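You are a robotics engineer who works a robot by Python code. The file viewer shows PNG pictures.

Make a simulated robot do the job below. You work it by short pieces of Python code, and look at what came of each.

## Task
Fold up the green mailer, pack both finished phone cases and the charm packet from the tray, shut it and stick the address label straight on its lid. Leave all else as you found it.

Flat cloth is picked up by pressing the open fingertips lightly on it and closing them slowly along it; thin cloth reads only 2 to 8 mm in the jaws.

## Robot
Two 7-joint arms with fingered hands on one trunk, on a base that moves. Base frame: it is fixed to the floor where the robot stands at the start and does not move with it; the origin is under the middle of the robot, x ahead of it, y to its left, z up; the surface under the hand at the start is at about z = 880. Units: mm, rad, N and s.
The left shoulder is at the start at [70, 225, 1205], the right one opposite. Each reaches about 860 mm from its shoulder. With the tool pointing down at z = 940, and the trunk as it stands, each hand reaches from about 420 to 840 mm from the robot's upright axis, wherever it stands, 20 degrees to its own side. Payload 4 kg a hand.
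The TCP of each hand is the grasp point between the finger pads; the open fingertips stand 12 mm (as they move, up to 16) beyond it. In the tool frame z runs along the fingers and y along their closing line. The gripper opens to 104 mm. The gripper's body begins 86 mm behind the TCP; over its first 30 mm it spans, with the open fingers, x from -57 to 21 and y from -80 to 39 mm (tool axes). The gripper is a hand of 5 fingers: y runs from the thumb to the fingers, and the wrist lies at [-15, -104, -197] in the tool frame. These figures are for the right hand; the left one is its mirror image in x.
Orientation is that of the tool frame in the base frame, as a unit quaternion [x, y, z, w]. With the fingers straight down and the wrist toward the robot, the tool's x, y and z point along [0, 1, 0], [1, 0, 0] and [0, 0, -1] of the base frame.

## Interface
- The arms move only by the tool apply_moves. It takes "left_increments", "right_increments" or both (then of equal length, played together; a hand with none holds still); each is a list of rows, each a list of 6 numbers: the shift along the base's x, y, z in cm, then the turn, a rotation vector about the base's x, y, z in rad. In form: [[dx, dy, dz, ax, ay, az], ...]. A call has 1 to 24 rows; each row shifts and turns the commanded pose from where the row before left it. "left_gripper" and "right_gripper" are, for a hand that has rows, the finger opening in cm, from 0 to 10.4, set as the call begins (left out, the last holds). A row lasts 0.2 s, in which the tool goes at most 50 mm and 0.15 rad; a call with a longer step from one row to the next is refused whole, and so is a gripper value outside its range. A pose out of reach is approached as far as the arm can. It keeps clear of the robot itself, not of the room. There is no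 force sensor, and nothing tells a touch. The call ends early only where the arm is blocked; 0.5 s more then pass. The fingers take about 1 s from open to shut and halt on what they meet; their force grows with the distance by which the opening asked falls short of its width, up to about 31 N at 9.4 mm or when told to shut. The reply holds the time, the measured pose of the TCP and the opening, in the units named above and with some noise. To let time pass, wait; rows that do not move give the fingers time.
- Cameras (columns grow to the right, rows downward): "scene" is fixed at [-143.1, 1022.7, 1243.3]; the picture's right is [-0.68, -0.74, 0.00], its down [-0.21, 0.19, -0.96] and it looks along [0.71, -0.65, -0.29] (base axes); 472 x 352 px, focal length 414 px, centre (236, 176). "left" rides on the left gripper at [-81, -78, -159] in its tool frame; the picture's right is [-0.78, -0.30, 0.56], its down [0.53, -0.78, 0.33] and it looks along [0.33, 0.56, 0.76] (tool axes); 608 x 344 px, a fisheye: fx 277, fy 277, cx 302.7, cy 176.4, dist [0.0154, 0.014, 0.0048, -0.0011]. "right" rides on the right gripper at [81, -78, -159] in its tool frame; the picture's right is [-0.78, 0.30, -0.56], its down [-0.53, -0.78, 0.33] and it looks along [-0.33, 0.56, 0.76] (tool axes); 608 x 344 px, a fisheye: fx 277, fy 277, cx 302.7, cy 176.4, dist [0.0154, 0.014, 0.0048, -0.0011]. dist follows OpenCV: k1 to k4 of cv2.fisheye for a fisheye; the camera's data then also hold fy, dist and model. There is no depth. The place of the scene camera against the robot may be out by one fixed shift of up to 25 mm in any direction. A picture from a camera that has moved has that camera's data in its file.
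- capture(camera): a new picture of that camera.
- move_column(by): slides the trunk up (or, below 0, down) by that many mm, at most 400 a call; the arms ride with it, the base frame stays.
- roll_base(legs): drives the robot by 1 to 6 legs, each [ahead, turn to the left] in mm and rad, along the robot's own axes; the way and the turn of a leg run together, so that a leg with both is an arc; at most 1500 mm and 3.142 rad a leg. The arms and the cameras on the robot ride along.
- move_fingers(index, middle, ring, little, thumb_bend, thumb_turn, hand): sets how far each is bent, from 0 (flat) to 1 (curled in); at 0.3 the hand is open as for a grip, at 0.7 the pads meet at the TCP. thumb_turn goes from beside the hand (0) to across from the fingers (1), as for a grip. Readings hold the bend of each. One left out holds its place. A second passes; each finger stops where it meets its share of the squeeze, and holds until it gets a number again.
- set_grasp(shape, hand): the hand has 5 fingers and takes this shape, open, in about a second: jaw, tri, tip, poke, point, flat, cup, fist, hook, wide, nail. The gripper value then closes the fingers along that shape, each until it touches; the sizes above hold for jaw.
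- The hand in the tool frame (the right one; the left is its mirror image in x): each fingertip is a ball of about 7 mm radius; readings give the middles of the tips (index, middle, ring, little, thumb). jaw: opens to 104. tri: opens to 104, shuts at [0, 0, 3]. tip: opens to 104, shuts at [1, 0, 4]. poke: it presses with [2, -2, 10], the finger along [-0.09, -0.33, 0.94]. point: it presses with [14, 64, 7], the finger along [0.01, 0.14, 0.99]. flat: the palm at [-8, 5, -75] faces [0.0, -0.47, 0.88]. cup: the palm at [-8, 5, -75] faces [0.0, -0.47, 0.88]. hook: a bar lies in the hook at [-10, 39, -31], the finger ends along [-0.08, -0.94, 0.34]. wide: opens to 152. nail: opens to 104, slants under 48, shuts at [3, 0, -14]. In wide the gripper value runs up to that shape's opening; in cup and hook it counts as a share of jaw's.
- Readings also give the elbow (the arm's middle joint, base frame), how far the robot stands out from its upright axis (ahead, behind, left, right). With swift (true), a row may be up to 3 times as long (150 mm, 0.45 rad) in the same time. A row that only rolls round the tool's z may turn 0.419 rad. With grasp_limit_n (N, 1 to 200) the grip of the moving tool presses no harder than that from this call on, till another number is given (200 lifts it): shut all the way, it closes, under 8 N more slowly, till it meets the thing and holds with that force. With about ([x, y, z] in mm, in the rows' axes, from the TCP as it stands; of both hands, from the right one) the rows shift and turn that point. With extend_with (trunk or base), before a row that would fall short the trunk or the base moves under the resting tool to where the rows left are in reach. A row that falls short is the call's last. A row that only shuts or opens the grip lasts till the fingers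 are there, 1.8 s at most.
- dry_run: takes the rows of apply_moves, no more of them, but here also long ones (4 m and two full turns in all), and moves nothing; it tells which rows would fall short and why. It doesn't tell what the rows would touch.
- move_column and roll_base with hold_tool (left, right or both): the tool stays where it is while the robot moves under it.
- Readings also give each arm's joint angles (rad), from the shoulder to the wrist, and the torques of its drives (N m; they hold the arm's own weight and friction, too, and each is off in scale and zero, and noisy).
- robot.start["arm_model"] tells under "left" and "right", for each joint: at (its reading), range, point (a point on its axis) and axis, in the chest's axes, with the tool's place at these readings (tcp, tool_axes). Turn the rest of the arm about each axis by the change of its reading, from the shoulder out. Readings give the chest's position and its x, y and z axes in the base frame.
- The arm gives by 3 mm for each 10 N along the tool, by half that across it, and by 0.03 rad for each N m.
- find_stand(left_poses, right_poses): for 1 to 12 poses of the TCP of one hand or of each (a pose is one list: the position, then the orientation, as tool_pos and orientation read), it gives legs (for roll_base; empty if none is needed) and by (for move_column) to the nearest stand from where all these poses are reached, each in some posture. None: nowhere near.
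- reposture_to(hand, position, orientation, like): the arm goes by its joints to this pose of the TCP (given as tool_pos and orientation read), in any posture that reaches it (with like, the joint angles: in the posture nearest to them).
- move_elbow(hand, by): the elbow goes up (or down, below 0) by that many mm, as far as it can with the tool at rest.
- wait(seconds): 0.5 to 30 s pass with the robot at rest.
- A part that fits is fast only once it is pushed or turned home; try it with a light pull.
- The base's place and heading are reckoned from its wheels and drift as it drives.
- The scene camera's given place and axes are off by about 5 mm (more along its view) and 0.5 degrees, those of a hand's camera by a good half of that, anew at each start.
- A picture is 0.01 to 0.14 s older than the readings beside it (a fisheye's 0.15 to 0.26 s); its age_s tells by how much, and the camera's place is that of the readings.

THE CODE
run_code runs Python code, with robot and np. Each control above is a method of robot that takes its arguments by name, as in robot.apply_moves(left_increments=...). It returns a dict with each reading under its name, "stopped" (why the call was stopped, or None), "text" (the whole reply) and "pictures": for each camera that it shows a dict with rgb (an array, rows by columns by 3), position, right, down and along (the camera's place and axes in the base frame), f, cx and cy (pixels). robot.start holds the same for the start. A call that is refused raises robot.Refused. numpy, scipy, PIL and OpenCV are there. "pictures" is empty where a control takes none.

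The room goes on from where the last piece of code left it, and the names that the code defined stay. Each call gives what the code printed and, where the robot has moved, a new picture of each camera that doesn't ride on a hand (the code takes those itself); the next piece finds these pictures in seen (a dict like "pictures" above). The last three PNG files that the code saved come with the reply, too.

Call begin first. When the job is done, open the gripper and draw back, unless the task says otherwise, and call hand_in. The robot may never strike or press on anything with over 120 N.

Request:
begin()

```text
The code runs in /workdir/runs/start0.
t: 0.0
left_tool_pos: [358.3, 432.5, 1083.7]
left_orientation: [0.707, 0.707, 0.0, 0.0]
left_opening: 103.8
left_shape: jaw
left_bend: [0.3, 0.3, 0.3, 0.3, 0.3, 0.97]
left_fingertips: [[-5.6, 58.6, 2.9], [12.0, 59.0, 4.5], [28.1, 59.6, 0.0], [42.7, 57.2, -19.0], [0.0, -58.8, 2.9]]
left_joint angles: [-0.12, 1.019, 0.859, 2.304, 1.285, -1.834, 0.288]
left_joint torques: [4.5, 12.39, 4.96, 1.36, -0.16, 0.71, 0.02]
left_elbow: [63.0, 513.1, 1043.0]
right_tool_pos: [551.6, 46.3, 1123.6]
right_orientation: [0.707, 0.707, 0.0, 0.0]
right_opening: 103.6
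right_shape: jaw
right_bend: [0.3, 0.3, 0.3, 0.3, 0.3, 0.97]
right_fingertips: [[6.1, 58.3, 2.8], [-11.2, 58.9, 4.7], [-28.1, 58.9, -0.3], [-42.3, 56.5, -18.7], [0.3, -59.0, 1.9]]
right_joint angles: [1.648, 0.175, -1.304, 1.621, -2.129, 1.73, -1.819]
right_joint torques: [16.54, 0.48, 6.85, -0.8, -0.65, -0.15, -0.06]
right_elbow: [396.3, -264.5, 1236.6]
trunk travel left (down, up): [-700.0, 240.0]
robot x, y, heading: [0.1, -1.5, -0.0]
stands out: [628.0, 270.0, 586.0, 327.0]
chest position: [0.6, 0.0, 1204.3]
chest axes: [[1.0, 0.0, -0.0002], [0.0, 1.0, -0.0002], [0.0002, 0.0002, 1.0]]
at 0 s; pictures: scene
```

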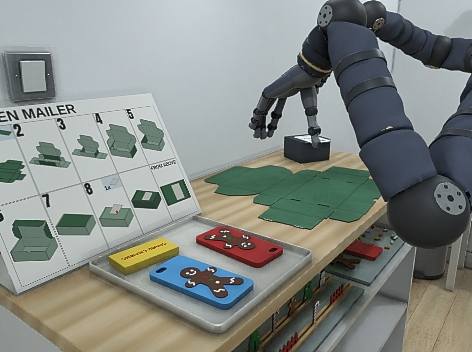

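```python
from PIL import Image
import cv2, json
print(robot.start.keys())
def save(p,name,scale=2):
    im=Image.fromarray(p['rgb'])
    im=im.resize((int(im.width*scale),int(im.height*scale)),Image.LANCZOS)
    im.save(name)
for c in ['scene','left','right']:
    r=robot.capture(camera=c)
    p=r['pictures'][c]
    print({k:v for k,v in p.items() if k!='rgb'})
    save(p,c+'.png',2.5 if c=='scene' else 2)
print(robot.start['arm_model'])
print([m for m in dir(robot) if not m.startswith('_')])
```

```text
dict_keys(['stopped', 'text', 't', 'left_tool_pos', 'left_orientation', 'left_opening', 'left_shape', 'left_bend', 'left_fingertips', 'left_joint angles', 'left_joint torques', 'left_elbow', 'right_tool_pos', 'right_orientation', 'right_opening', 'right_shape', 'right_bend', 'right_fingertips', 'right_joint angles', 'right_joint torques', 'right_elbow', 'trunk travel left (down, up)', 'robot x, y, heading', 'stands out', 'chest position', 'chest axes', 'pictures', 'arm_model'])
{'position': array([-143.1, 1022.7, 1243.3]), 'right': array([-0.6766, -0.7364,  0.    ]), 'down': array([-0.2121,  0.1948, -0.9576]), 'along': array([ 0.7052, -0.6479, -0.288 ]), 'f': 413.7, 'cx': 236.0, 'cy': 176.0, 'age_s': 0.093}
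{'position': array([ 279. ,  351.1, 1244.6]), 'right': array([-0.2962, -0.776 , -0.5569]), 'down': array([-0.7767,  0.535 , -0.3324]), 'along': array([ 0.5559,  0.3341, -0.7612]), 'f': 277.0, 'cx': 302.7, 'cy': 176.4, 'fy': 277.0, 'dist': array([ 0.0154,  0.014 ,  0.0048, -0.0011]), 'model': 'fisheye', 'age_s': 0.176}
{'position': array([ 472.2,  125.7, 1283. ]), 'right': array([ 0.296 , -0.7758,  0.5572]), 'down': array([-0.7776, -0.5345, -0.3312]), 'along': array([ 0.5548, -0.3352, -0.7615]), 'f': 277.0, 'cx': 302.7, 'cy': 176.4, 'fy': 277.0, 'dist': array([ 0.0154,  0.014 ,  0.0048, -0.0011]), 'model': 'fisheye', 'age_s': 0.231}
{'left': {'at': [-0.1206, 1.01857, 0.85923, 2.30314, 1.28404, -1.83521, 0.28763], 'range': [[-1.15192, 2.96706], [-0.40143, 2.56563], [-2.56563, 2.56563], [0.03491, 2.51327], [-2.86234, 2.86234], [-2.00713, 2.00713], [-3.00197, 3.00197]], 'point': [[69.8, 154.8, 0.1], [69.8, 224.8, 0.1], [63.6, 309.1, -51.4], [63.5, 513.7, -160.5], [130.0, 504.5, -84.7], [252.7, 446.8, 76.7], [285.8, 446.8, 32.8]], 'axis': [[0.0, -1.0, -0.0002], [0.9928, 0.0, -0.1201], [0.063, -0.8514, 0.5206], [0.6851, -0.3424, -0.6429], [-0.5818, 0.2738, -0.7658], [-0.2267, -0.9589, -0.1707], [-0.6019, 0.0002, 0.7986]], 'slides': [False, False, False, False, False, False, False], 'tcp': [357.1, 431.7, -120.5], 'tool_axes': [[0.0001, 1.0, -0.0001], [1.0, -0.0001, 0.0001], [0.0001, -0.0001, -1.0]]}, 'right': {'at': [1.64794, 0.17541, -1.30376, 1.62159, -2.12895, 1.7298, -1.81776], 'range': [[-1.15192, 2.96706], [-0.40143, 2.56563], [-2.56563, 2.56563], [0.03491, 2.51327], [-2.86234, 2.86234], [-2.00713, 2.00713], [-3.00197, 3.00197]], 'point': [[69.8, -155.2, 0.0], [69.8, -225.2, 0.0], [167.0, -242.5, 7.6], [396.7, -263.8, 30.6], [426.2, -171.4, 59.4], [446.7, 30.4, 116.7], [479.8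, 30.4, 72.8]], 'axis': [[0.0, -1.0, -0.0002], [0.0771, 0.0002, -0.997], [0.9817, -0.1745, 0.0759], [-0.1203, -0.26, 0.9581], [0.0974, 0.9573, 0.272], [-0.7743, 0.2446, -0.5836], [0.6019, 0.0002, -0.7985]], 'slides': [False, False, False, False, False, False, False], 'tcp': [551.2, 45.5, -80.5], 'tool_axes': [[0.0, 1.0, 0.0002], [1.0, 0.0, 0.0002], [0.0002, 0.0002, -1.0]]}}
['Refused', 'start']
at 0 s; pictures: scene.png, left.png, right.png
```

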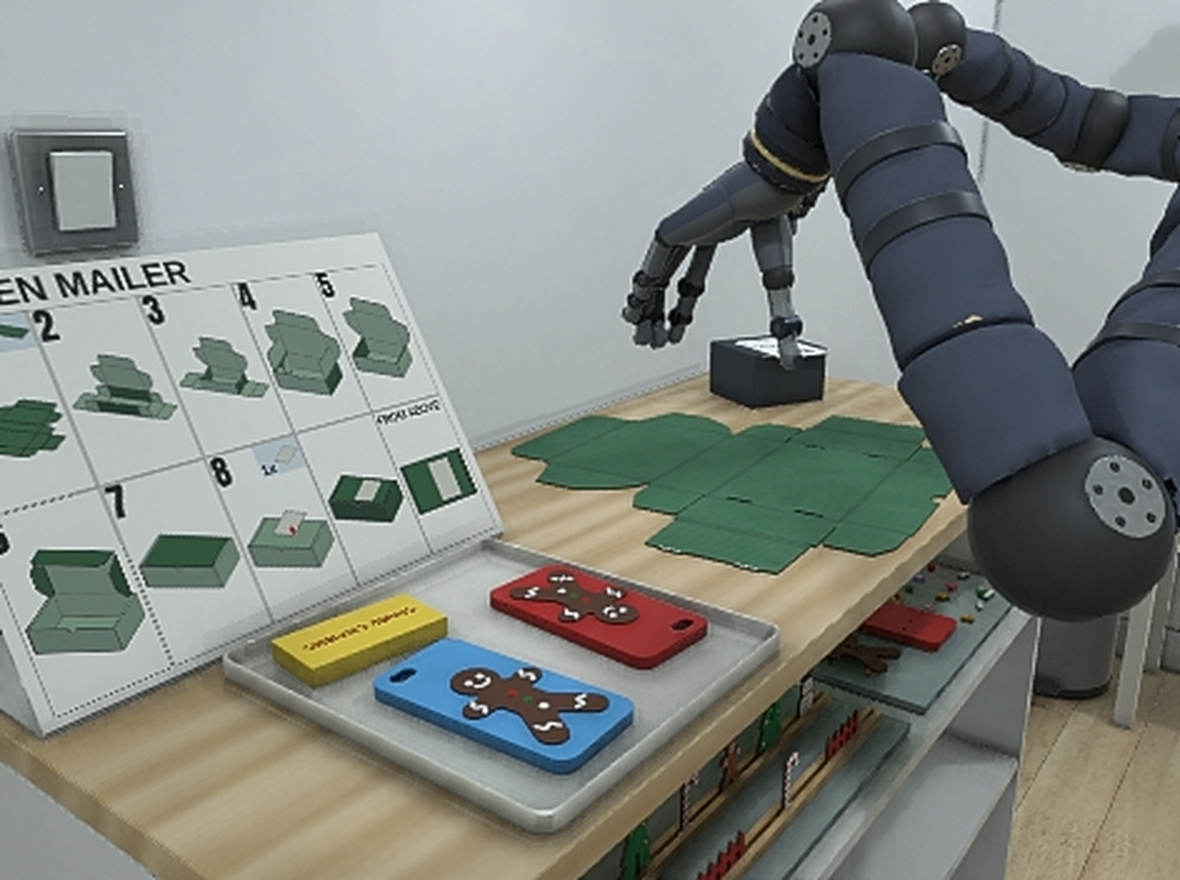

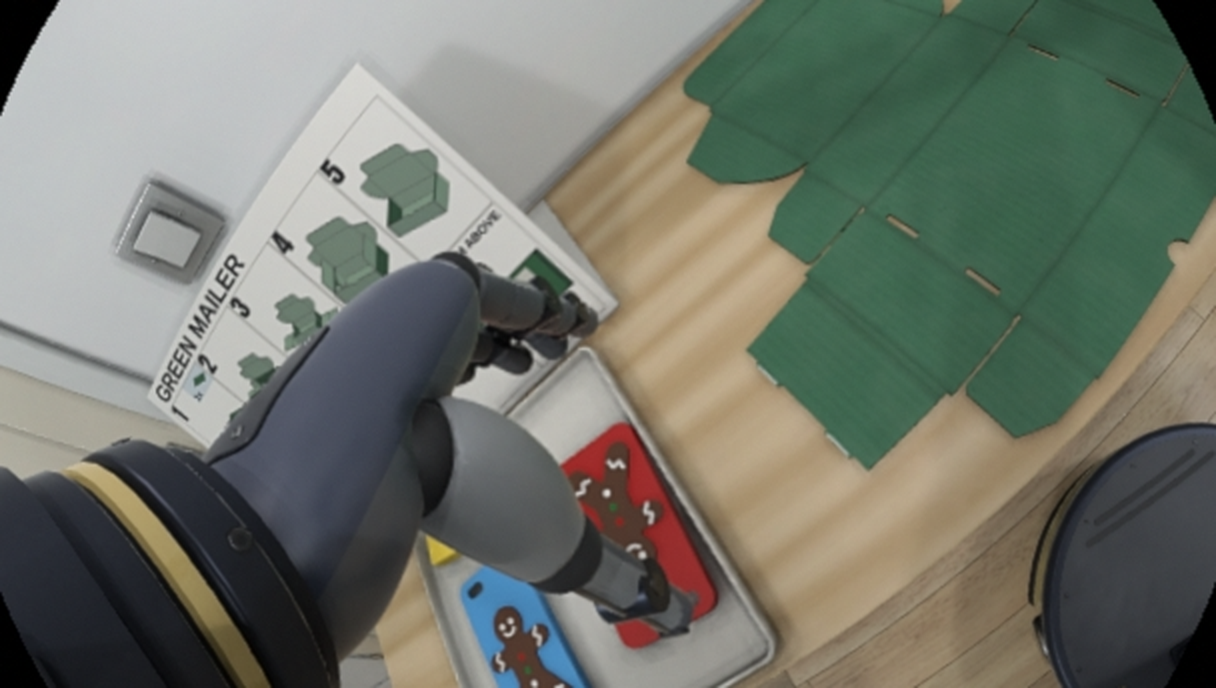

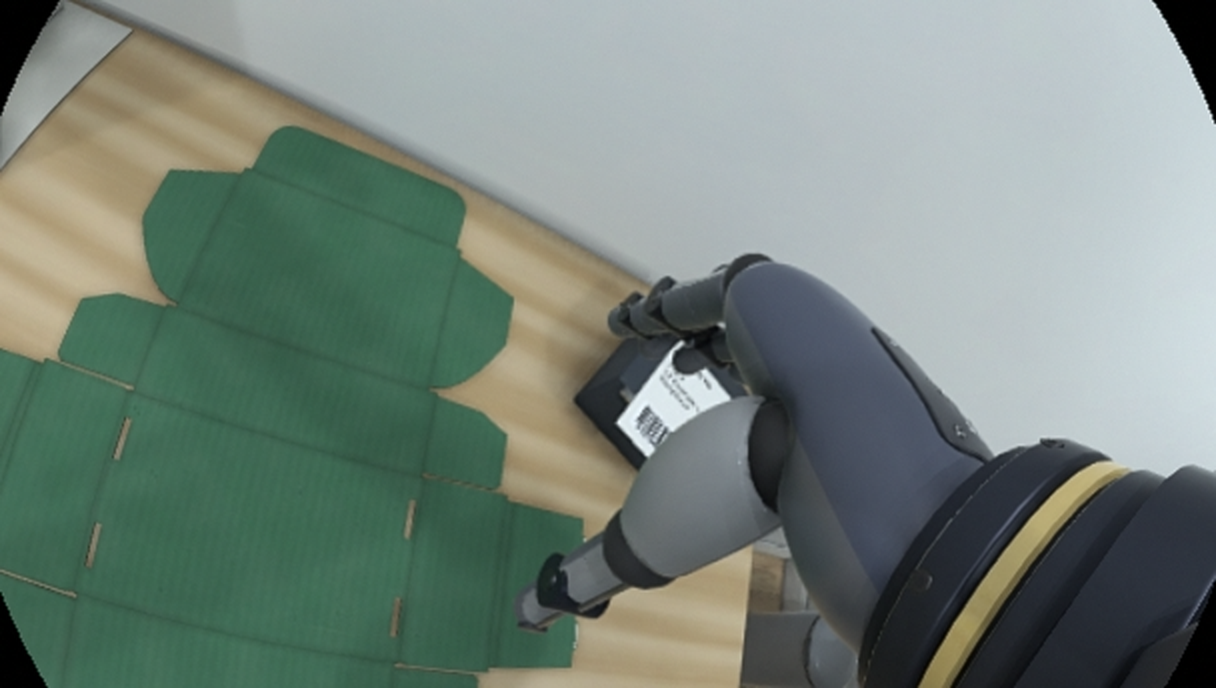

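```python
from scipy.spatial.transform import Rotation as Rot
import time
def proj(p,P):
    P=np.asarray(P,float); d=P-p['position']
    x=d@p['right']; y=d@p['down']; z=d@p['along']
    if p.get('model')=='fisheye':
        r=np.hypot(x,y); th=np.arctan2(r,z); k=p['dist']
        thd=th*(1+k[0]*th**2+k[1]*th**4+k[2]*th**6+k[3]*th**8)
        s=thd/np.maximum(r,1e-9)
        u=p['f']*x*s+p['cx']; v=p['fy']*y*s+p['cy']
        bad=th>1.35
        u=np.where(bad,-1e4,u)
    else:
        zz=np.where(z>1,z,np.nan)
        u=p['f']*x/zz+p['cx']; v=p['f']*y/zz+p['cy']
        u=np.nan_to_num(u,nan=-1e4); v=np.nan_to_num(v,nan=-1e4)
    return np.stack([u,v],-1)
def ray(p,u,v):
    if p.get('model')=='fisheye':
        a=(u-p['cx'])/p['f']; b=(v-p['cy'])/p['fy']; thd=np.hypot(a,b); k=p['dist']; th=thd
        for i in range(20): th=thd/(1+k[0]*th**2+k[1]*th**4+k[2]*th**6+k[3]*th**8)
        s=np.sin(th)/max(thd,1e-9)
        d=a*s*p['right']+b*s*p['down']+np.cos(th)*p['along']
    else:
        d=(u-p['cx'])/p['f']*p['right']+(v-p['cy'])/p['f']*p['down']+p['along']
    return d/np.linalg.norm(d)
def hit(p,u,v,z):
    d=ray(p,u,v); return p['position']+d*(z-p['position'][2])/d[2]
def tri(obs):
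    A=np.zeros((3,3));b=np.zeros(3)
    for p,u,v in obs:
        d=ray(p,u,v); M=np.eye(3)-np.outer(d,d); A+=M; b+=M@p['position']
    X=np.linalg.solve(A,b)
    return X,[np.linalg.norm(np.cross(X-p['position'],ray(p,u,v))) for p,u,v in obs]
def ortho(p,z,x0,x1,y0,y1,s=2,grid=50,name=None):
    # up = +x, left=+y
    xs=x1-np.arange(int((x1-x0)*s))/s; ys=y1-np.arange(int((y1-y0)*s))/s
    X,Y=np.meshgrid(xs,ys,indexing='ij')
    uv=proj(p,np.stack([X,Y,np.full_like(X,z)],-1)).astype(np.float32)
    im=cv2.remap(p['rgb'],uv[...,0],uv[...,1],cv2.INTER_CUBIC)
    im=np.ascontiguousarray(im)
    if grid:
        ov=im.copy()
        for x in range(int(np.ceil(x0/grid))*grid,int(x1)+1,grid):
            r=int(round((x1-x)*s)); cv2.line(ov,(0,r),(im.shape[1],r),(255,255,0),1)
        for y in range(int(np.ceil(y0/grid))*grid,int(y1)+1,grid):
            c=int(round((y1-y)*s)); cv2.line(ov,(c,0),(c,im.shape[0]),(255,255,0),1)
        im=cv2.addWeighted(ov,0.3,im,0.7,0)
        for x in range(int(np.ceil(x0/grid))*grid,int(x1)+1,grid):
            r=int(round((x1-x)*s)); cv2.putText(im,str(x),(2,r-2),0,0.45,(255,0,0),1)
        for y in range(int(np.ceil(y0/grid))*grid,int(y1)+1,grid):
            c=int(round((y1-y)*s)); cv2.putText(im,str(y),(c+2,12),0,0.45,(255,0,0),1)
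    if name: Image.fromarray(im).save(name)
    return im
def cap(c):
    global last
    r=robot.capture(camera=c); return r['pictures'][c]
S0=cap('scene');L0=cap('left');R0=cap('right')
ortho(L0,880,200,850,-250,750,1.3,name='a.png')
ortho(R0,880,250,850,-350,450,1.6,name='b.png')
ortho(S0,880,200,850,-350,850,1.1,name='c.png')
```

```text
at 0 s; pictures: a.png, b.png, c.png
```

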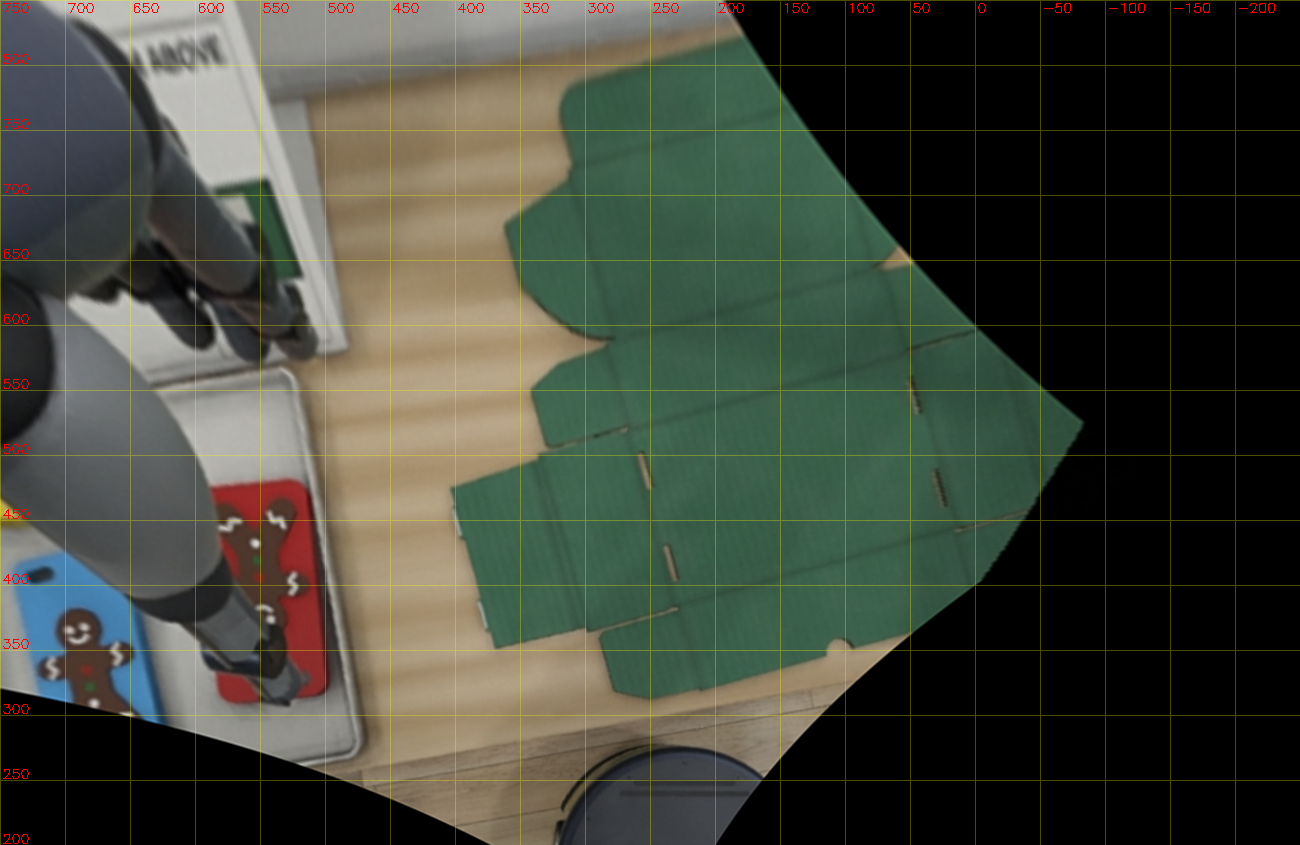

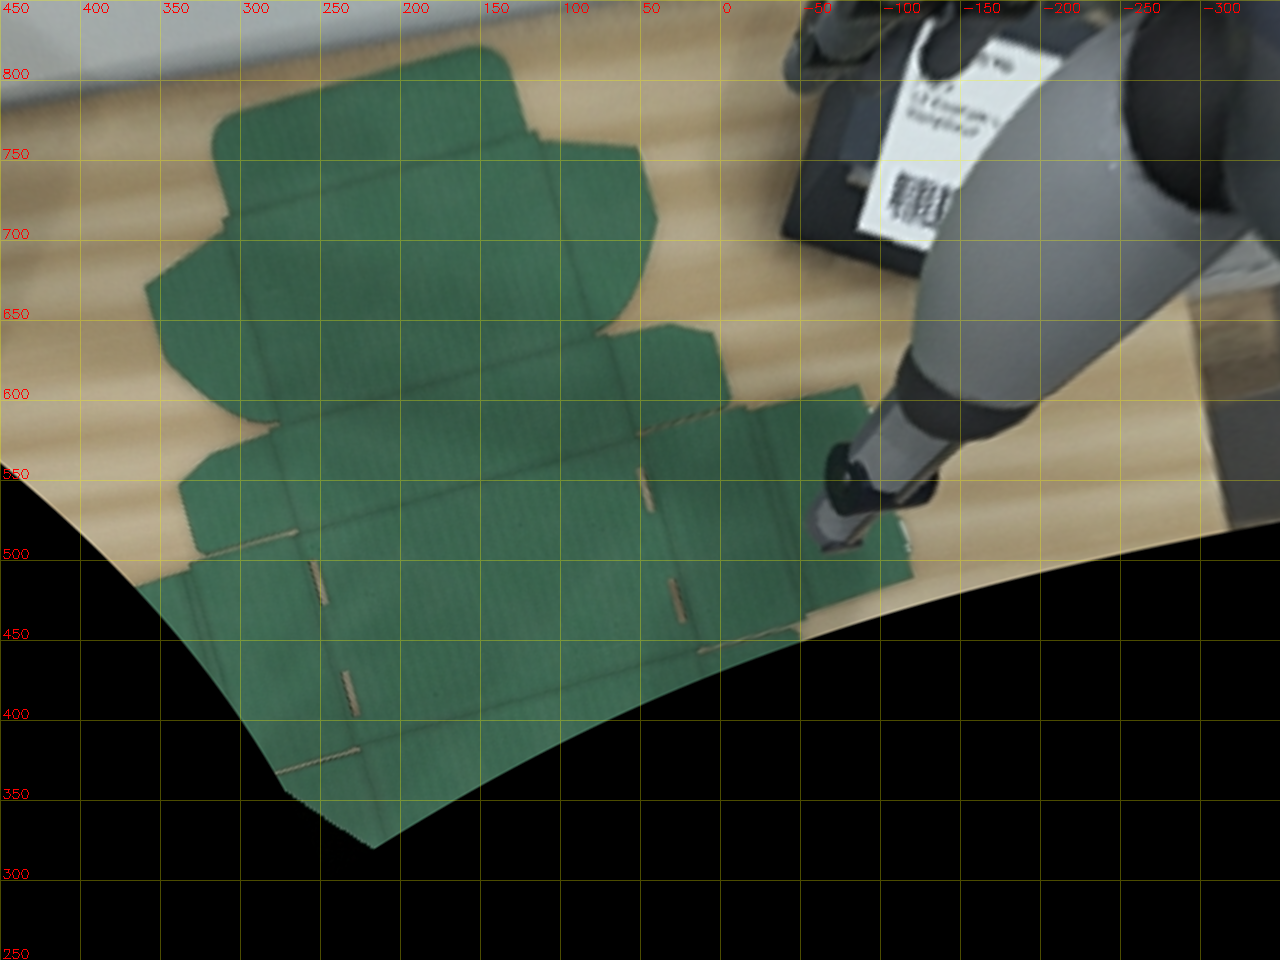

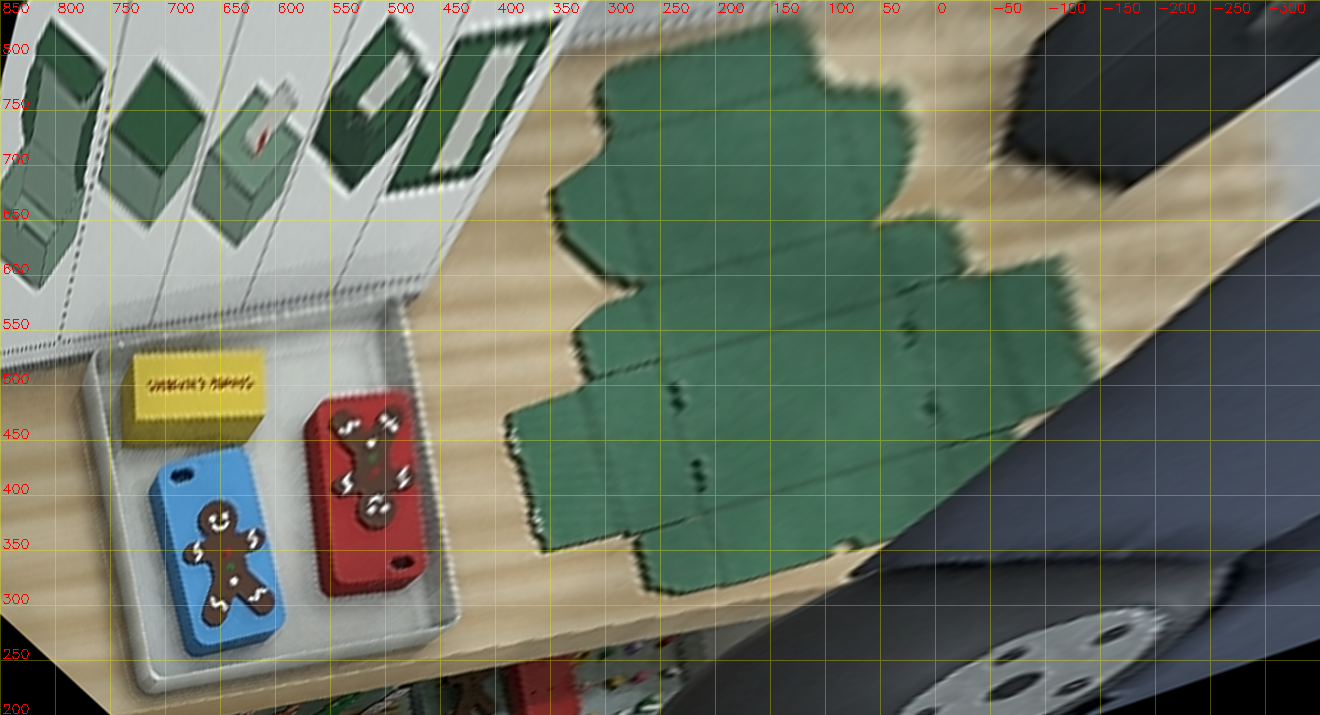

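```python
ST={'r':robot.start}
def rd(): return ST['r']
def pos(h): return np.array(rd()[h+'_tool_pos'],float)
def ori(h): return Rot.from_quat(rd()[h+'_orientation'])
CMD={h:[pos(h),Rot.from_matrix([[0,1,0],[1,0,0],[0,0,-1]])] for h in ['left','right']}
RD=Rot.from_matrix([[0,1,0],[1,0,0],[0,0,-1]])
def sync(h=None):
    for k in ([h] if h else ['left','right']): CMD[k]=[pos(k),ori(k)]
def upd(r):
    if 'left_tool_pos' in r: ST['r']=r
    if r.get('stopped'): print('STOPPED:',r['stopped'])
    return r
def show(h=None):
    for k in ([h] if h else ['left','right']):
        e=(ori(k)*CMD[k][1].inv()).as_rotvec()
        print(k,'pos',pos(k).round(1),'err',(pos(k)-CMD[k][0]).round(1),'rerr',e.round(3),'open',rd()[k+'_opening'],'j',np.round(rd()[k+'_joint angles'],2),'elb',rd()[k+'_elbow'])
def seg(p0,R0,p1,R1,n):
    rv=(R1*R0.inv()).as_rotvec()
    return [(p0+(p1-p0)*(i+1)/n,Rot.from_rotvec(rv*(i+1)/n)*R0) for i in range(n)]
def nsteps(p0,R0,p1,R1,v,w):
    return max(1,int(np.ceil(np.linalg.norm(p1-p0)/v-1e-9)),int(np.ceil((R1*R0.inv()).magnitude()/w-1e-9)))
def torows(p0,R0,poses):
    rows=[]
    for p,R in poses:
        rows.append([float(a) for a in np.r_[(p-p0)/10,(R*R0.inv()).as_rotvec()]]); p0,R0=p,R
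    return rows
def play(L=None,R=None,**kw):
    # lists of absolute poses
    n=len(L if L is not None else R); r=None
    for i in range(0,n,24):
        a=dict(kw) if i==0 else {k:v for k,v in kw.items() if 'gripper' not in k}
        for h,P in (('left',L),('right',R)):
            if P is not None: a[h+'_increments']=torows(*CMD[h],P[i:i+24])
        r=upd(robot.apply_moves(**a))
        if r.get('stopped'):
            print(r['text'][:600])
            for h,P in (('left',L),('right',R)):
                if P is not None: sync(h)
            return r
        for h,P in (('left',L),('right',R)):
            if P is not None: CMD[h]=[np.array(P[i:i+24][-1][0],float),P[i:i+24][-1][1]]
    return r
def go(left=None,right=None,v=35,w=0.12,**kw):
    # left/right: pose (p,R) or list of waypoints (same count)
    W={}
    for h,x in (('left',left),('right',right)):
        if x is not None: W[h]=x if isinstance(x,list) else [x]
    cur={h:CMD[h] for h in W}; out={h:[] for h in W}
    for i in range(len(next(iter(W.values())))):
        tg={h:(np.array(W[h][i][0],float) if W[h][i][0] is not None else cur[h][0], W[h][i][1] if W[h][i][1] is not None else cur[h][1]) for h in W}
        n=max(nsteps(*cur[h],*tg[h],v,w) for h in W)
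        for h in W: out[h]+=seg(*cur[h],*tg[h],n); cur[h]=tg[h]
    return play(out.get('left'),out.get('right'),**kw)
def dry(h,poses,full=False):
    r=robot.dry_run(**{h+'_increments':torows(*CMD[h],[(np.array(p,float),R) for p,R in poses])})
    print(r['text'][:900]); return r
# camera in tool frame
CAMT={}
for h,p in (('left',L0),('right',R0)):
    Rm=ori(h).as_matrix()
    CAMT[h]=(Rm.T@(p['position']-pos(h)),Rm.T@np.stack([p['right'],p['down'],p['along']],1))
print(CAMT)
def Rz(d): return Rot.from_euler('z',d,degrees=True)
def Ry(d): return Rot.from_euler('y',d,degrees=True)
def Rx(d): return Rot.from_euler('x',d,degrees=True)
R=Rz(55)*Ry(-30)*RD
print(R.apply(CAMT['left'][1][:,2]), R.apply(CAMT['left'][0]))
R=Rz(30)*Ry(-20)*RD
print(R.apply(CAMT['left'][1][:,2]), R.apply(CAMT['left'][0]))
dry('left',[((450,780,1090),R)])
```

```text
{'left': (array([ -81.4,  -79.3, -160.9]), array([[-0.776 ,  0.535 ,  0.3341],
       [-0.2962, -0.7767,  0.5559],
       [ 0.5569,  0.3324,  0.7612]])), 'right': (array([  79.4,  -79.4, -159.4]), array([[-0.7758, -0.5345, -0.3352],
       [ 0.296 , -0.7776,  0.5548],
       [-0.5572,  0.3312,  0.7615]]))}
[ 0.22075768  0.89776022 -0.38126854] [ -18.85607686 -168.84583774   99.69348747]
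[ 0.51080615  0.68069952 -0.52516503] [ -71.49243569 -135.26880081  124.07434532]
every row is in reach
left fingertips at the last pose, as now bent (base frame): [[500.0, 802.0, 1108.0], [493.0, 817.0, 1107.0], [484.0, 832.0, 1111.0], [468.0, 840.0, 1128.0], [402.0, 752.0, 1069.0]]
at 0 s; pictures: scene
```

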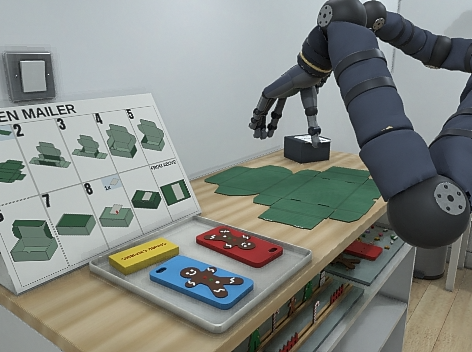

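```python
TR=tri([(S0,378/2.5,233/2.5),(L0,358/2,64/2)]);BR=tri([(S0,503/2.5,535/2.5),(L0,617/2,304/2)])
print(TR,BR,hit(S0,45/2.5,738/2.5,880))
print(tri([(S0,80/2.5,190/2.5),(L0,167/2,238/2)]))
# mailer points between both hand cams
print(tri([(L0,1018/2,317/2),(R0,75/2,596/2)]),tri([(L0,864/2,209/2),(R0,133/2,389/2)]),tri([(L0,687/2,162/2),(R0,170/2,169/2)]))
print(tri([(L0,1044/2,51/2),(R0,410/2,519/2)]),tri([(L0,1124/2,88/2),(R0,396/2,617/2)]))
```

```text
(array([ 715.54126751,  503.20734049, 1148.63752315]), [np.float64(1.336818726194313), np.float64(1.3368187261944162)]) (array([572.55672793, 479.08321909, 885.3195165 ]), [np.float64(4.365761155786934), np.float64(4.365761155786927)]) [501.54769091 891.45116562 880.        ]
(array([ 722.58422592,  759.10621885, 1197.57878598]), [np.float64(0.8306918954437968), np.float64(0.8306918954437551)])
(array([381.73227351, 227.56094589, 875.06504695]), [np.float64(1.62639983273299), np.float64(1.6263998327330036)]) (array([519.70980535, 266.01334804, 875.83805518]), [np.float64(1.746175383595122), np.float64(1.746175383595137)]) (array([673.12340078, 360.84937391, 879.92444477]), [np.float64(1.790033666392003), np.float64(1.7900336663919703)])
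(array([544.0051733 ,  46.18790758, 880.87012796]), [np.float64(0.1482479082617116), np.float64(0.1482479082618245)]) (array([474.33225234,  25.0673125 , 877.85796282]), [np.float64(0.6147643611336068), np.float64(0.6147643611335184)])
at 0 s; pictures: none, as the robot has not moved
```

```python
R=Rz(10)*Ry(-35)*RD
dry('left',[((470,780,1090),R)])
go(left=((470,780,1090),R)); show('left')
robot.wait(seconds=0.5)
L1=cap('left'); save(L1,'a.png',2)
def plane_view(p,O,U,V,w,h,s,name):
    a,b=np.meshgrid(np.arange(int(w*s))/s,np.arange(int(h*s))/s)
    P=O+a[...,None]*U+b[...,None]*V
    uv=proj(p,P).astype(np.float32)
    im=cv2.remap(p['rgb'],uv[...,0],uv[...,1],cv2.INTER_CUBIC); Image.fromarray(im).save(name); return im
tr=TR[0]; br=BR[0]; bl=np.array([501.5,891.5,883])
U=(br-bl)/np.linalg.norm(br-bl); V=(br-tr)/np.linalg.norm(br-tr)
plane_view(L1,tr-U*440-V*10,U,V,460,330,3,'b.png');
```

```text
every row is in reach
left fingertips at the last pose, as now bent (base frame): [[519.0, 782.0, 1121.0], [517.0, 799.0, 1121.0], [513.0, 816.0, 1125.0], [497.0, 828.0, 1139.0], [423.0, 771.0, 1055.0]]
left pos [ 467.9  778.2 1091.3] err [-2.1 -1.8  1.3] rerr [ 0.002 -0.003 -0.   ] open 103.8 j [ 0.23  1.07  0.82  1.07  1.34 -1.1  -0.78] elb [118.2, 520.9, 1062.1]
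at 3 s; pictures: scene, a.png, b.png
```

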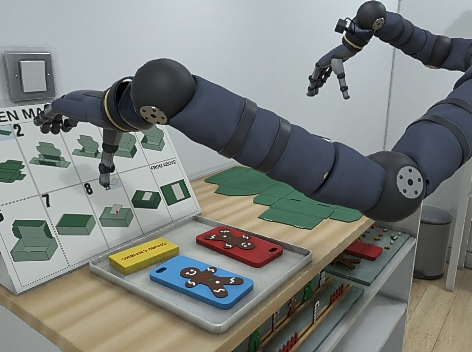

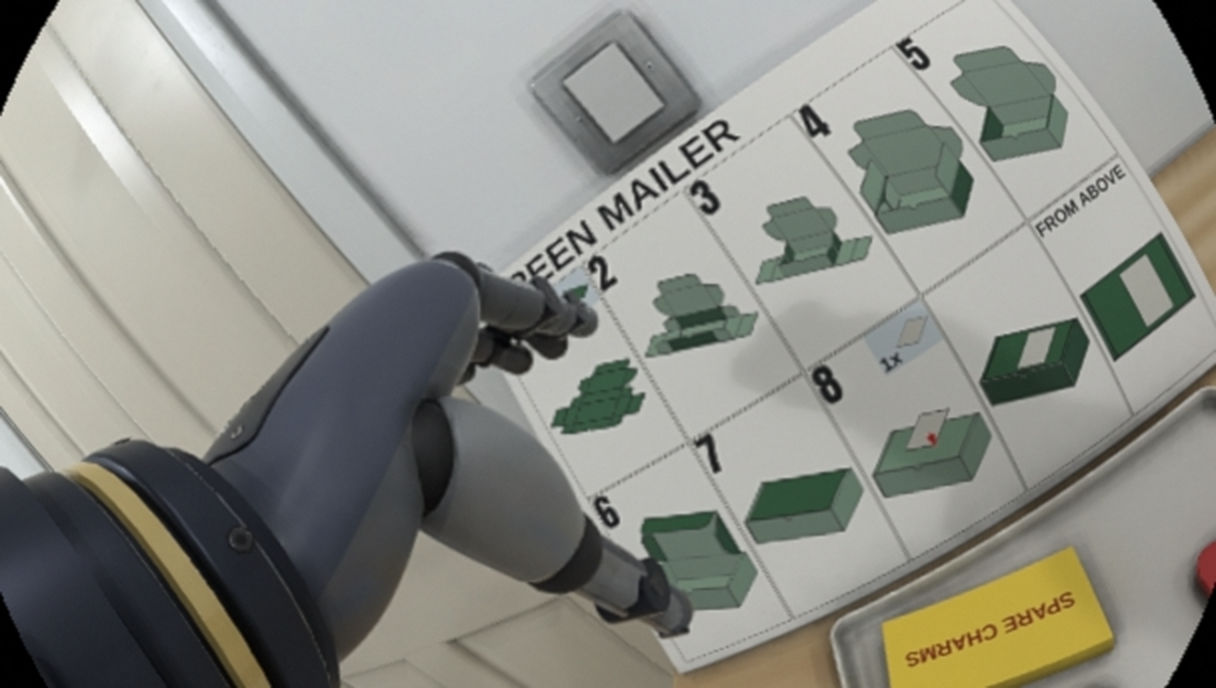

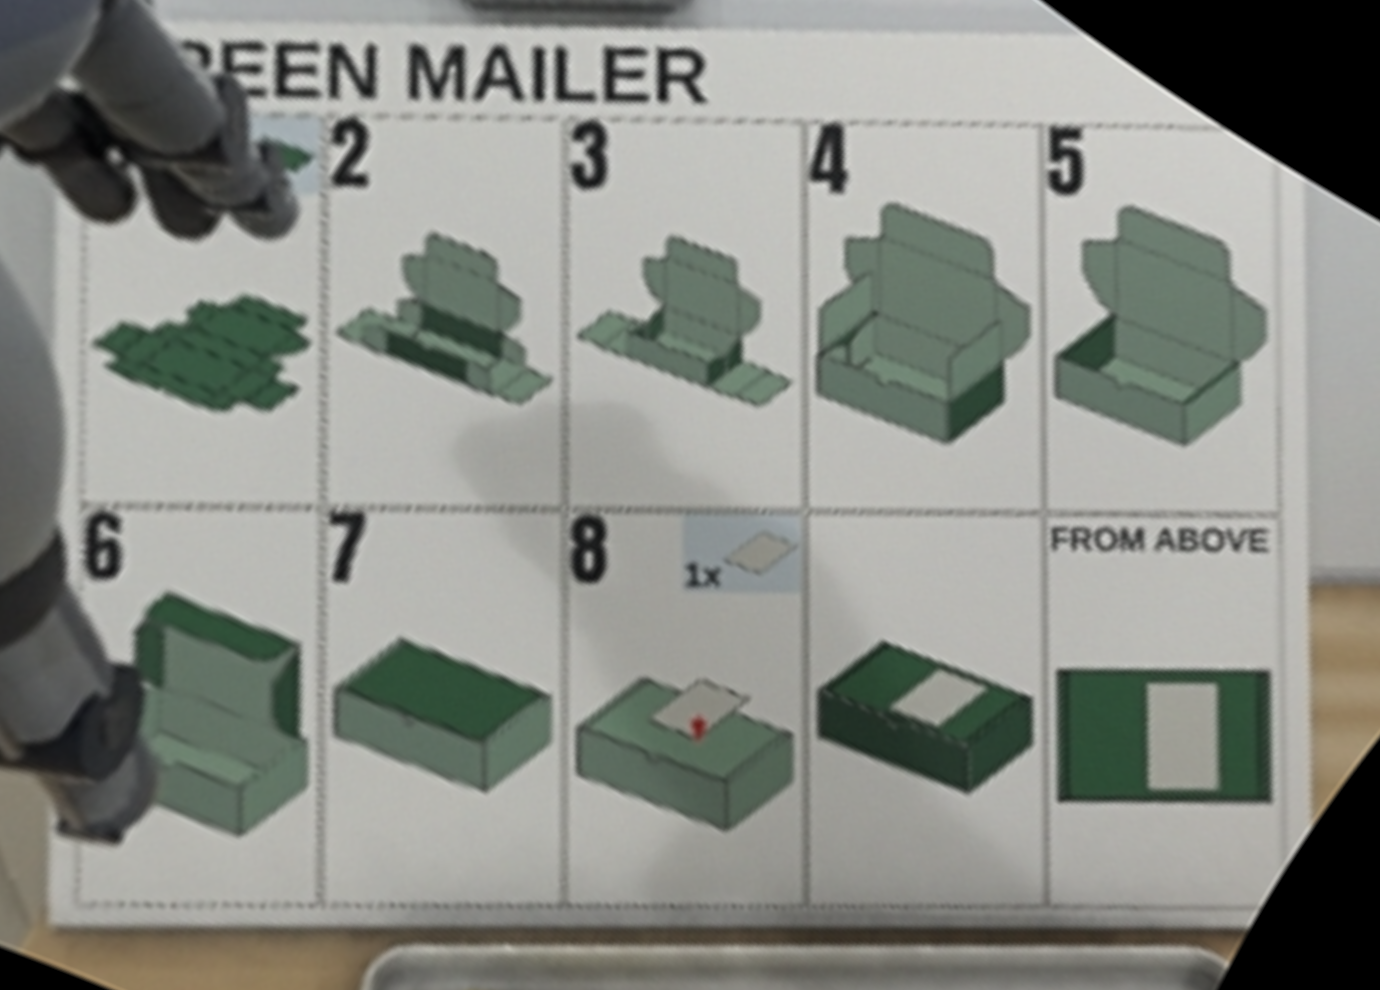

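```python
dry('right',[((700,-230,1090),RD)])
go(left=((420,420,1100),RD),right=((700,-230,1090),RD)); show()
robot.wait(seconds=0.5)
R1=cap('right'); save(R1,'a.png',2)
L2=cap('left'); save(L2,'b.png',2)
```

```text
every row is in reach
right fingertips at the last pose, as now bent (base frame): [[758.0, -225.0, 1088.0], [759.0, -242.0, 1087.0], [759.0, -259.0, 1091.0], [757.0, -274.0, 1110.0], [641.0, -231.0, 1089.0]]
left pos [ 422.1  418.  1101.3] err [ 2.1 -2.   1.3] rerr [ 0.001 -0.001  0.003] open 103.8 j [ 0.05  1.27  0.51  2.16  1.3  -1.62  0.43] elb [90.4, 544.4, 1118.1]
right pos [ 700.4 -229.8 1091.1] err [0.4 0.2 1.1] rerr [0. 0. 0.] open 103.6 j [ 1.58  0.65 -1.32  1.3  -2.01  1.3  -2.49] elb [343.6, -410.7, 1210.2]
at 7 s; pictures: scene, a.png, b.png
```

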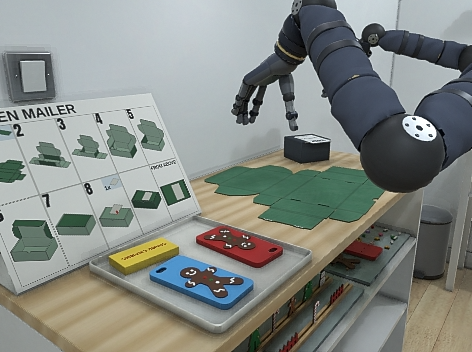

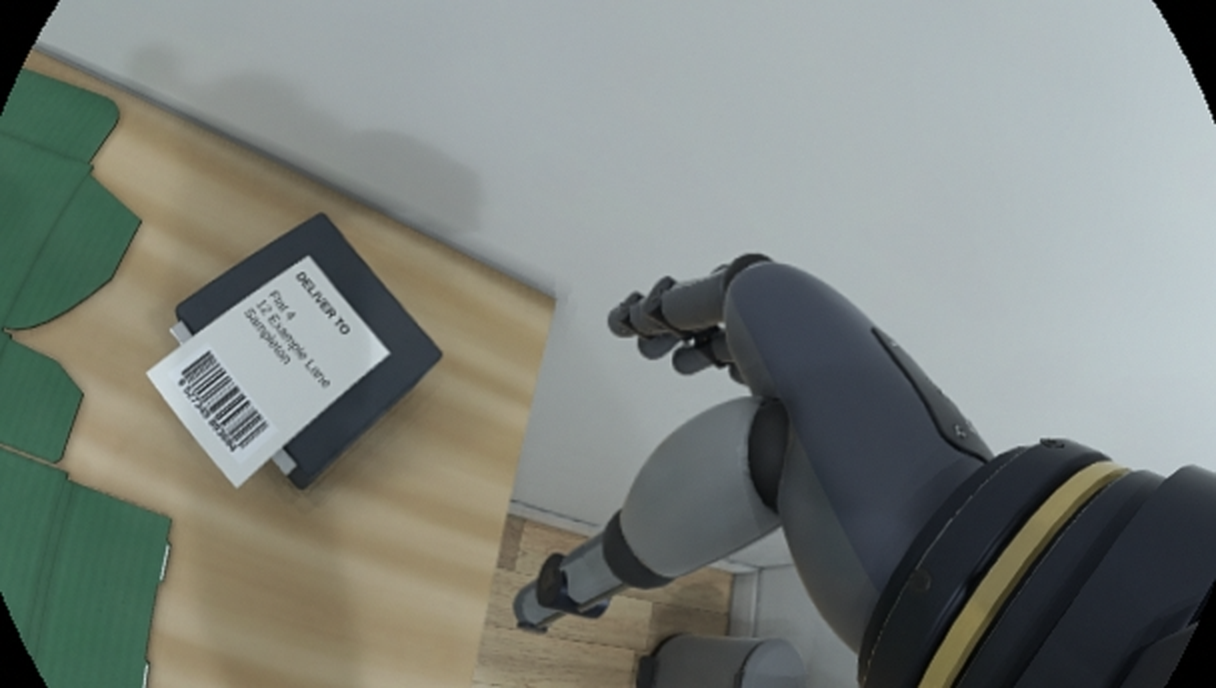

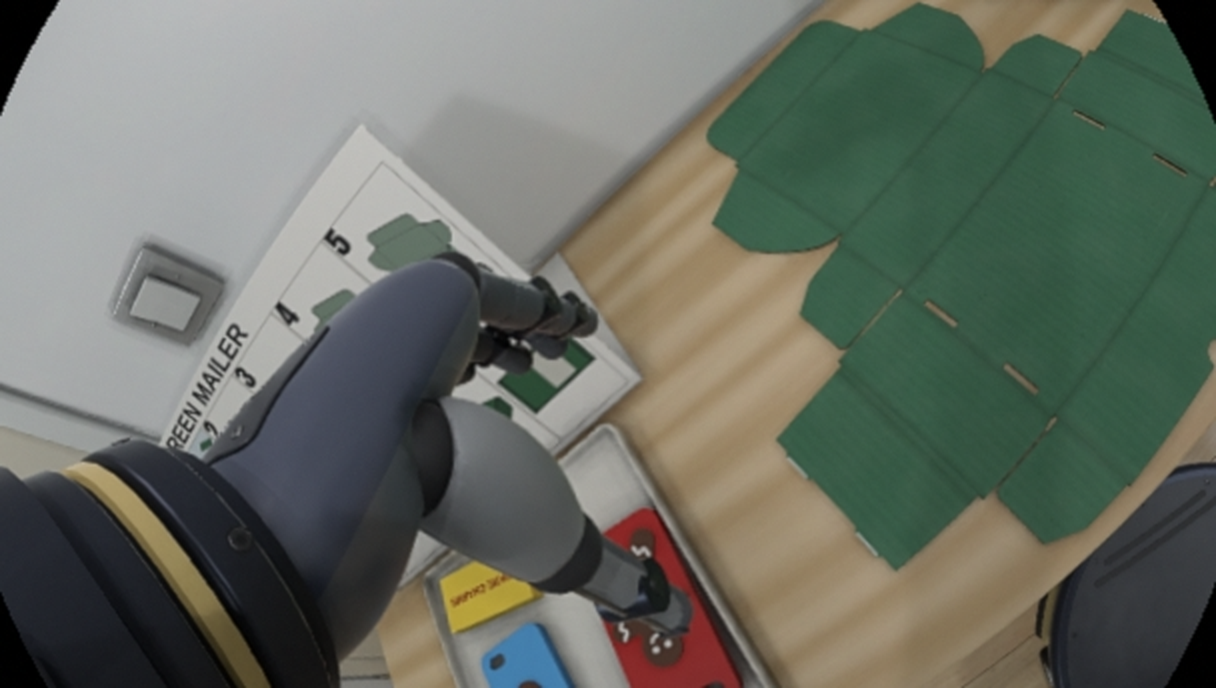

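```python
go(left=((480,250,1100),RD),right=((520,-230,1100),RD)); show()
r=upd(robot.roll_base(legs=[[0,np.radians(14.0)],[-60,0]]))
print(r['text'][:1500])
sync()
```

```text
left pos [ 482.   249.4 1103.6] err [ 2.  -0.6  3.6] rerr [ 0.001 -0.001  0.003] open 103.8 j [-0.41  2.25  0.52  2.21  1.46 -0.88  1.18] elb [172.2, 475.7, 1396.1]
right pos [ 519.  -231.1 1100.3] err [-1.  -1.1  0.3] rerr [0. 0. 0.] open 103.8 j [ 1.58  1.03 -1.27  2.09 -1.97  1.5  -2.13] elb [257.0, -499.8, 1212.3]
t: 11.5
left_tool_pos: [348.6, 345.8, 1102.1]
left_orientation: [0.612, 0.791, 0.0, -0.001]
left_opening: 103.8
left_shape: jaw
left_bend: [0.3, 0.3, 0.3, 0.3, 0.3, 0.97]
left_fingertips: [[-5.6, 58.6, 2.9], [12.0, 59.0, 4.5], [28.1, 59.6, 0.0], [42.7, 57.2, -19.0], [0.0, -58.8, 2.9]]
left_joint angles: [-0.407, 2.246, 0.52, 2.21, 1.456, -0.885, 1.185]
left_joint torques: [9.55, 6.61, 6.26, -3.42, -0.44, 0.29, -0.03]
left_elbow: [-12.0, 491.5, 1392.6]
right_tool_pos: [502.2, -111.1, 1098.8]
right_orientation: [0.614, 0.789, 0.0, 0.0]
right_opening: 103.8
right_shape: jaw
right_bend: [0.3, 0.3, 0.3, 0.3, 0.3, 0.97]
right_fingertips: [[6.1, 58.3, 2.8], [-11.2, 58.9, 4.7], [-28.1, 58.9, -0.3], [-42.3, 56.5, -18.7], [0.3, -59.0, 1.9]]
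right_joint angles: [1.581, 1.035, -1.269, 2.086, -1.967, 1.504, -2.126]
right_joint torques: [12.21, 0.19, 6.75, -0.86, -0.55, -0.29, -0.12]
right_elbow: [316.3, -435.2, 1211.8]
trunk travel left (down, up): [-699.0, 241.0]
robot x, y, heading: [-60.1, -13.3, 0.249]
stands out: [597.0, 270.0, 556.0, 571.0]
chest position: [-56.0, -13.7, 1204.1]
chest axes: [[0.969, 0.2472, -0.0016], [-0.2472, 0.969, 0.0], [0.0016, 0.0004, 1.0]]
at 11 s; pictures: scene
```

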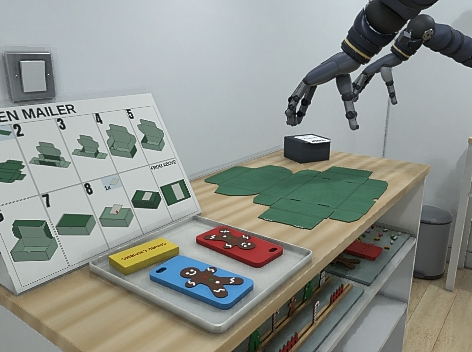

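```python
WO=np.array([481.,139.,878.]); WR=Rz(15.5)
def toW(P): return WR.inv().apply(np.asarray(P,float)-WO)
def toB(P): return WR.apply(np.asarray(P,float))+WO
def pos(h): return toW(rd()[h+'_tool_pos'])
def ori(h): return WR.inv()*Rot.from_quat(rd()[h+'_orientation'])
def picW(p):
    q=dict(p); q['position']=toW(p['position'])
    for k in ('right','down','along'): q[k]=WR.inv().apply(p[k])
    return q
def cap(c):
    r=robot.capture(camera=c); return picW(r['pictures'][c])
def torows(p0,R0,poses):
    rows=[]
    for p,R in poses:
        rows.append([float(a) for a in np.r_[WR.apply(p-p0)/10,WR.apply((R*R0.inv()).as_rotvec())]]); p0,R0=p,R
    return rows
def show(h=None):
    for k in ([h] if h else ['left','right']):
        e=(ori(k)*CMD[k][1].inv()).as_rotvec()
        print(k,'pos',pos(k).round(1),'err',(pos(k)-CMD[k][0]).round(1),'rerr',e.round(3),'open',rd()[k+'_opening'],'j',np.round(rd()[k+'_joint angles'],2),'elb',toW(rd()[k+'_elbow']).round())
def tips(h): return pos(h)+ori(h).apply(np.array(rd()[h+'_fingertips']))
S0,L0,R0,L1,R1,L2=[picW(p) for p in (S0,L0,R0,L1,R1,L2)]
sync(); show()
np.set_printoptions(suppress=True,linewidth=200)
AM=robot.start['arm_model']
def chest():
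    A=np.array(rd()['chest axes']).T
    return toW(rd()['chest position']), WR.inv().as_matrix()@A
def fk(h,q,ch=None):
    m=AM[h]; Rm=np.eye(3); t=np.zeros(3); pts=[]; axs=[]
    for i in range(7):
        a=np.array(m['axis'][i]); a=a/np.linalg.norm(a); p=np.array(m['point'][i])
        pts.append(Rm@p+t); axs.append(Rm@a)
        Ri=Rot.from_rotvec(a*(q[i]-m['at'][i])).as_matrix()
        t=t+Rm@(p-Ri@p); Rm=Rm@Ri
    c,A=ch if ch is not None else chest()
    return A@(Rm@np.array(m['tcp'])+t)+c, A@Rm@np.array(m['tool_axes']).T, np.array(pts)@A.T+c, np.array(axs)@A.T
for h in ['left','right']:
    p,Rm,pts,axs=fk(h,rd()[h+'_joint angles']); print(p.round(1),pos(h).round(1)); print(pts.round()); print((Rm.T@(pts[5]-p)).round())
print(chest())
from scipy.optimize import least_squares
def ik(h,p,R,q0,ch=None,reg=0.02):
    lo,hi=np.array(AM[h]['range']).T
    def f(q):
        pp,Rm,_,_=fk(h,q,ch)
        return np.r_[(pp-p)/10,20*Rot.from_matrix(Rm@R.as_matrix().T).as_rotvec(),reg*(q-q0)]
    s=least_squares(f,np.clip(q0,lo+0.031,hi-0.031),bounds=(lo+0.03,hi-0.03))
    return s.x,np.linalg.norm(s.fun[:6])
```

```text
left pos [-72.3 234.7 224.1] err [0. 0. 0.] rerr [0. 0. 0.] open 103.8 j [-0.41  2.25  0.52  2.21  1.46 -0.88  1.18] elb [-381.  471.  515.]
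right pos [ -46.4 -246.7  220.8] err [0. 0. 0.] rerr [0. 0. 0.] open 103.8 j [ 1.58  1.03 -1.27  2.09 -1.97  1.5  -2.13] elb [-312. -509.  334.]
[-72.3 235.4 224.3] [-72.3 234.7 224.1]
[[-485.  150.  326.]
 [-484.  220.  326.]
 [-458.  296.  383.]
 [-378.  469.  516.]
 [-303.  405.  492.]
 [-176.  252.  422.]
 [-143.  251.  378.]]
[  15. -104. -197.]
[ -44.8 -245.7  220.6] [ -46.4 -246.7  220.8]
[[-492. -160.  326.]
 [-493. -230.  326.]
 [-444. -316.  326.]
 [-314. -508.  334.]
 [-250. -435.  363.]
 [-149. -259.  418.]
 [-116. -259.  374.]]
[ -15. -104. -197.]
(array([-558.2768534 ,   -3.63936225,  326.1       ]), array([[ 0.99981924,  0.02074454,  0.0016487 ],
       [-0.02074454,  0.99981924, -0.00004213],
       [-0.0016    ,  0.        ,  1.        ]]))
at 11 s; pictures: none, as the robot has not moved
```

```python
r=upd(robot.move_column(by=80)); sync()
r=upd(robot.move_elbow(hand='left',by=-200)); show()
VIEWS=[]
def snap(h,w=0.5):
    r=upd(robot.wait(seconds=w))
    r=robot.capture(camera=h); p=picW(r['pictures'][h])
    if 'left_tool_pos' in r: ST['r']=r
    p['hand']=h; p['tp']=pos(h); p['tR']=ori(h).as_matrix(); return p
def mir(p,R):
    M=np.diag([1,-1,1.]); 
    return (M@np.array(p,float), Rot.from_matrix(M@R.as_matrix()@np.diag([-1,1,1.])))
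seq=[((40,-200,200),RD),((0,-170,120),Ry(10)*RD),((120,-200,170),Rz(25)*Ry(10)*RD),((-40,-190,150),Rz(-20)*RD),((60,-160,150),Rz(50)*Ry(10)*RD)]
for p,R in seq:
    r=go(right=(p,R),left=mir(p,R))
    for h in ('left','right'): VIEWS.append(snap(h))
show()
ortho(VIEWS[0],2,-160,360,-280,280,2,name='a.png');ortho(VIEWS[1],2,-160,360,-280,280,2,name='b.png');
```

```text
left pos [-73.9 235.5 304.8] err [-0.8  0.6  0.4] rerr [0. 0. 0.] open 103.8 j [-1.11  1.98  1.38  2.21  1.3  -1.34  1.09] elb [-346.  511.  470.]
right pos [ -47.1 -246.3  300.9] err [-0.7  0.1 -0.7] rerr [0. 0. 0.] open 103.8 j [ 1.58  1.04 -1.27  2.09 -1.97  1.5  -2.13] elb [-314. -510.  414.]
left pos [ 10.4 148.7 128.9] err [-49.6 -11.3 -21.1] rerr [-0.    -0.002  0.172] open 103.8 j [-1.17  2.53  0.77  1.67  1.76 -0.54  0.25] elb [-220.  391.  502.]
right pos [  26.5 -151.8  138.6] err [-33.5   8.2 -11.4] rerr [ 0.002 -0.009 -0.121] open 103.8 j [ 1.62  0.67 -1.81  1.56 -1.6   0.89 -3.  ] elb [-230. -427.  415.]
at 31 s; pictures: scene, a.png, b.png
```

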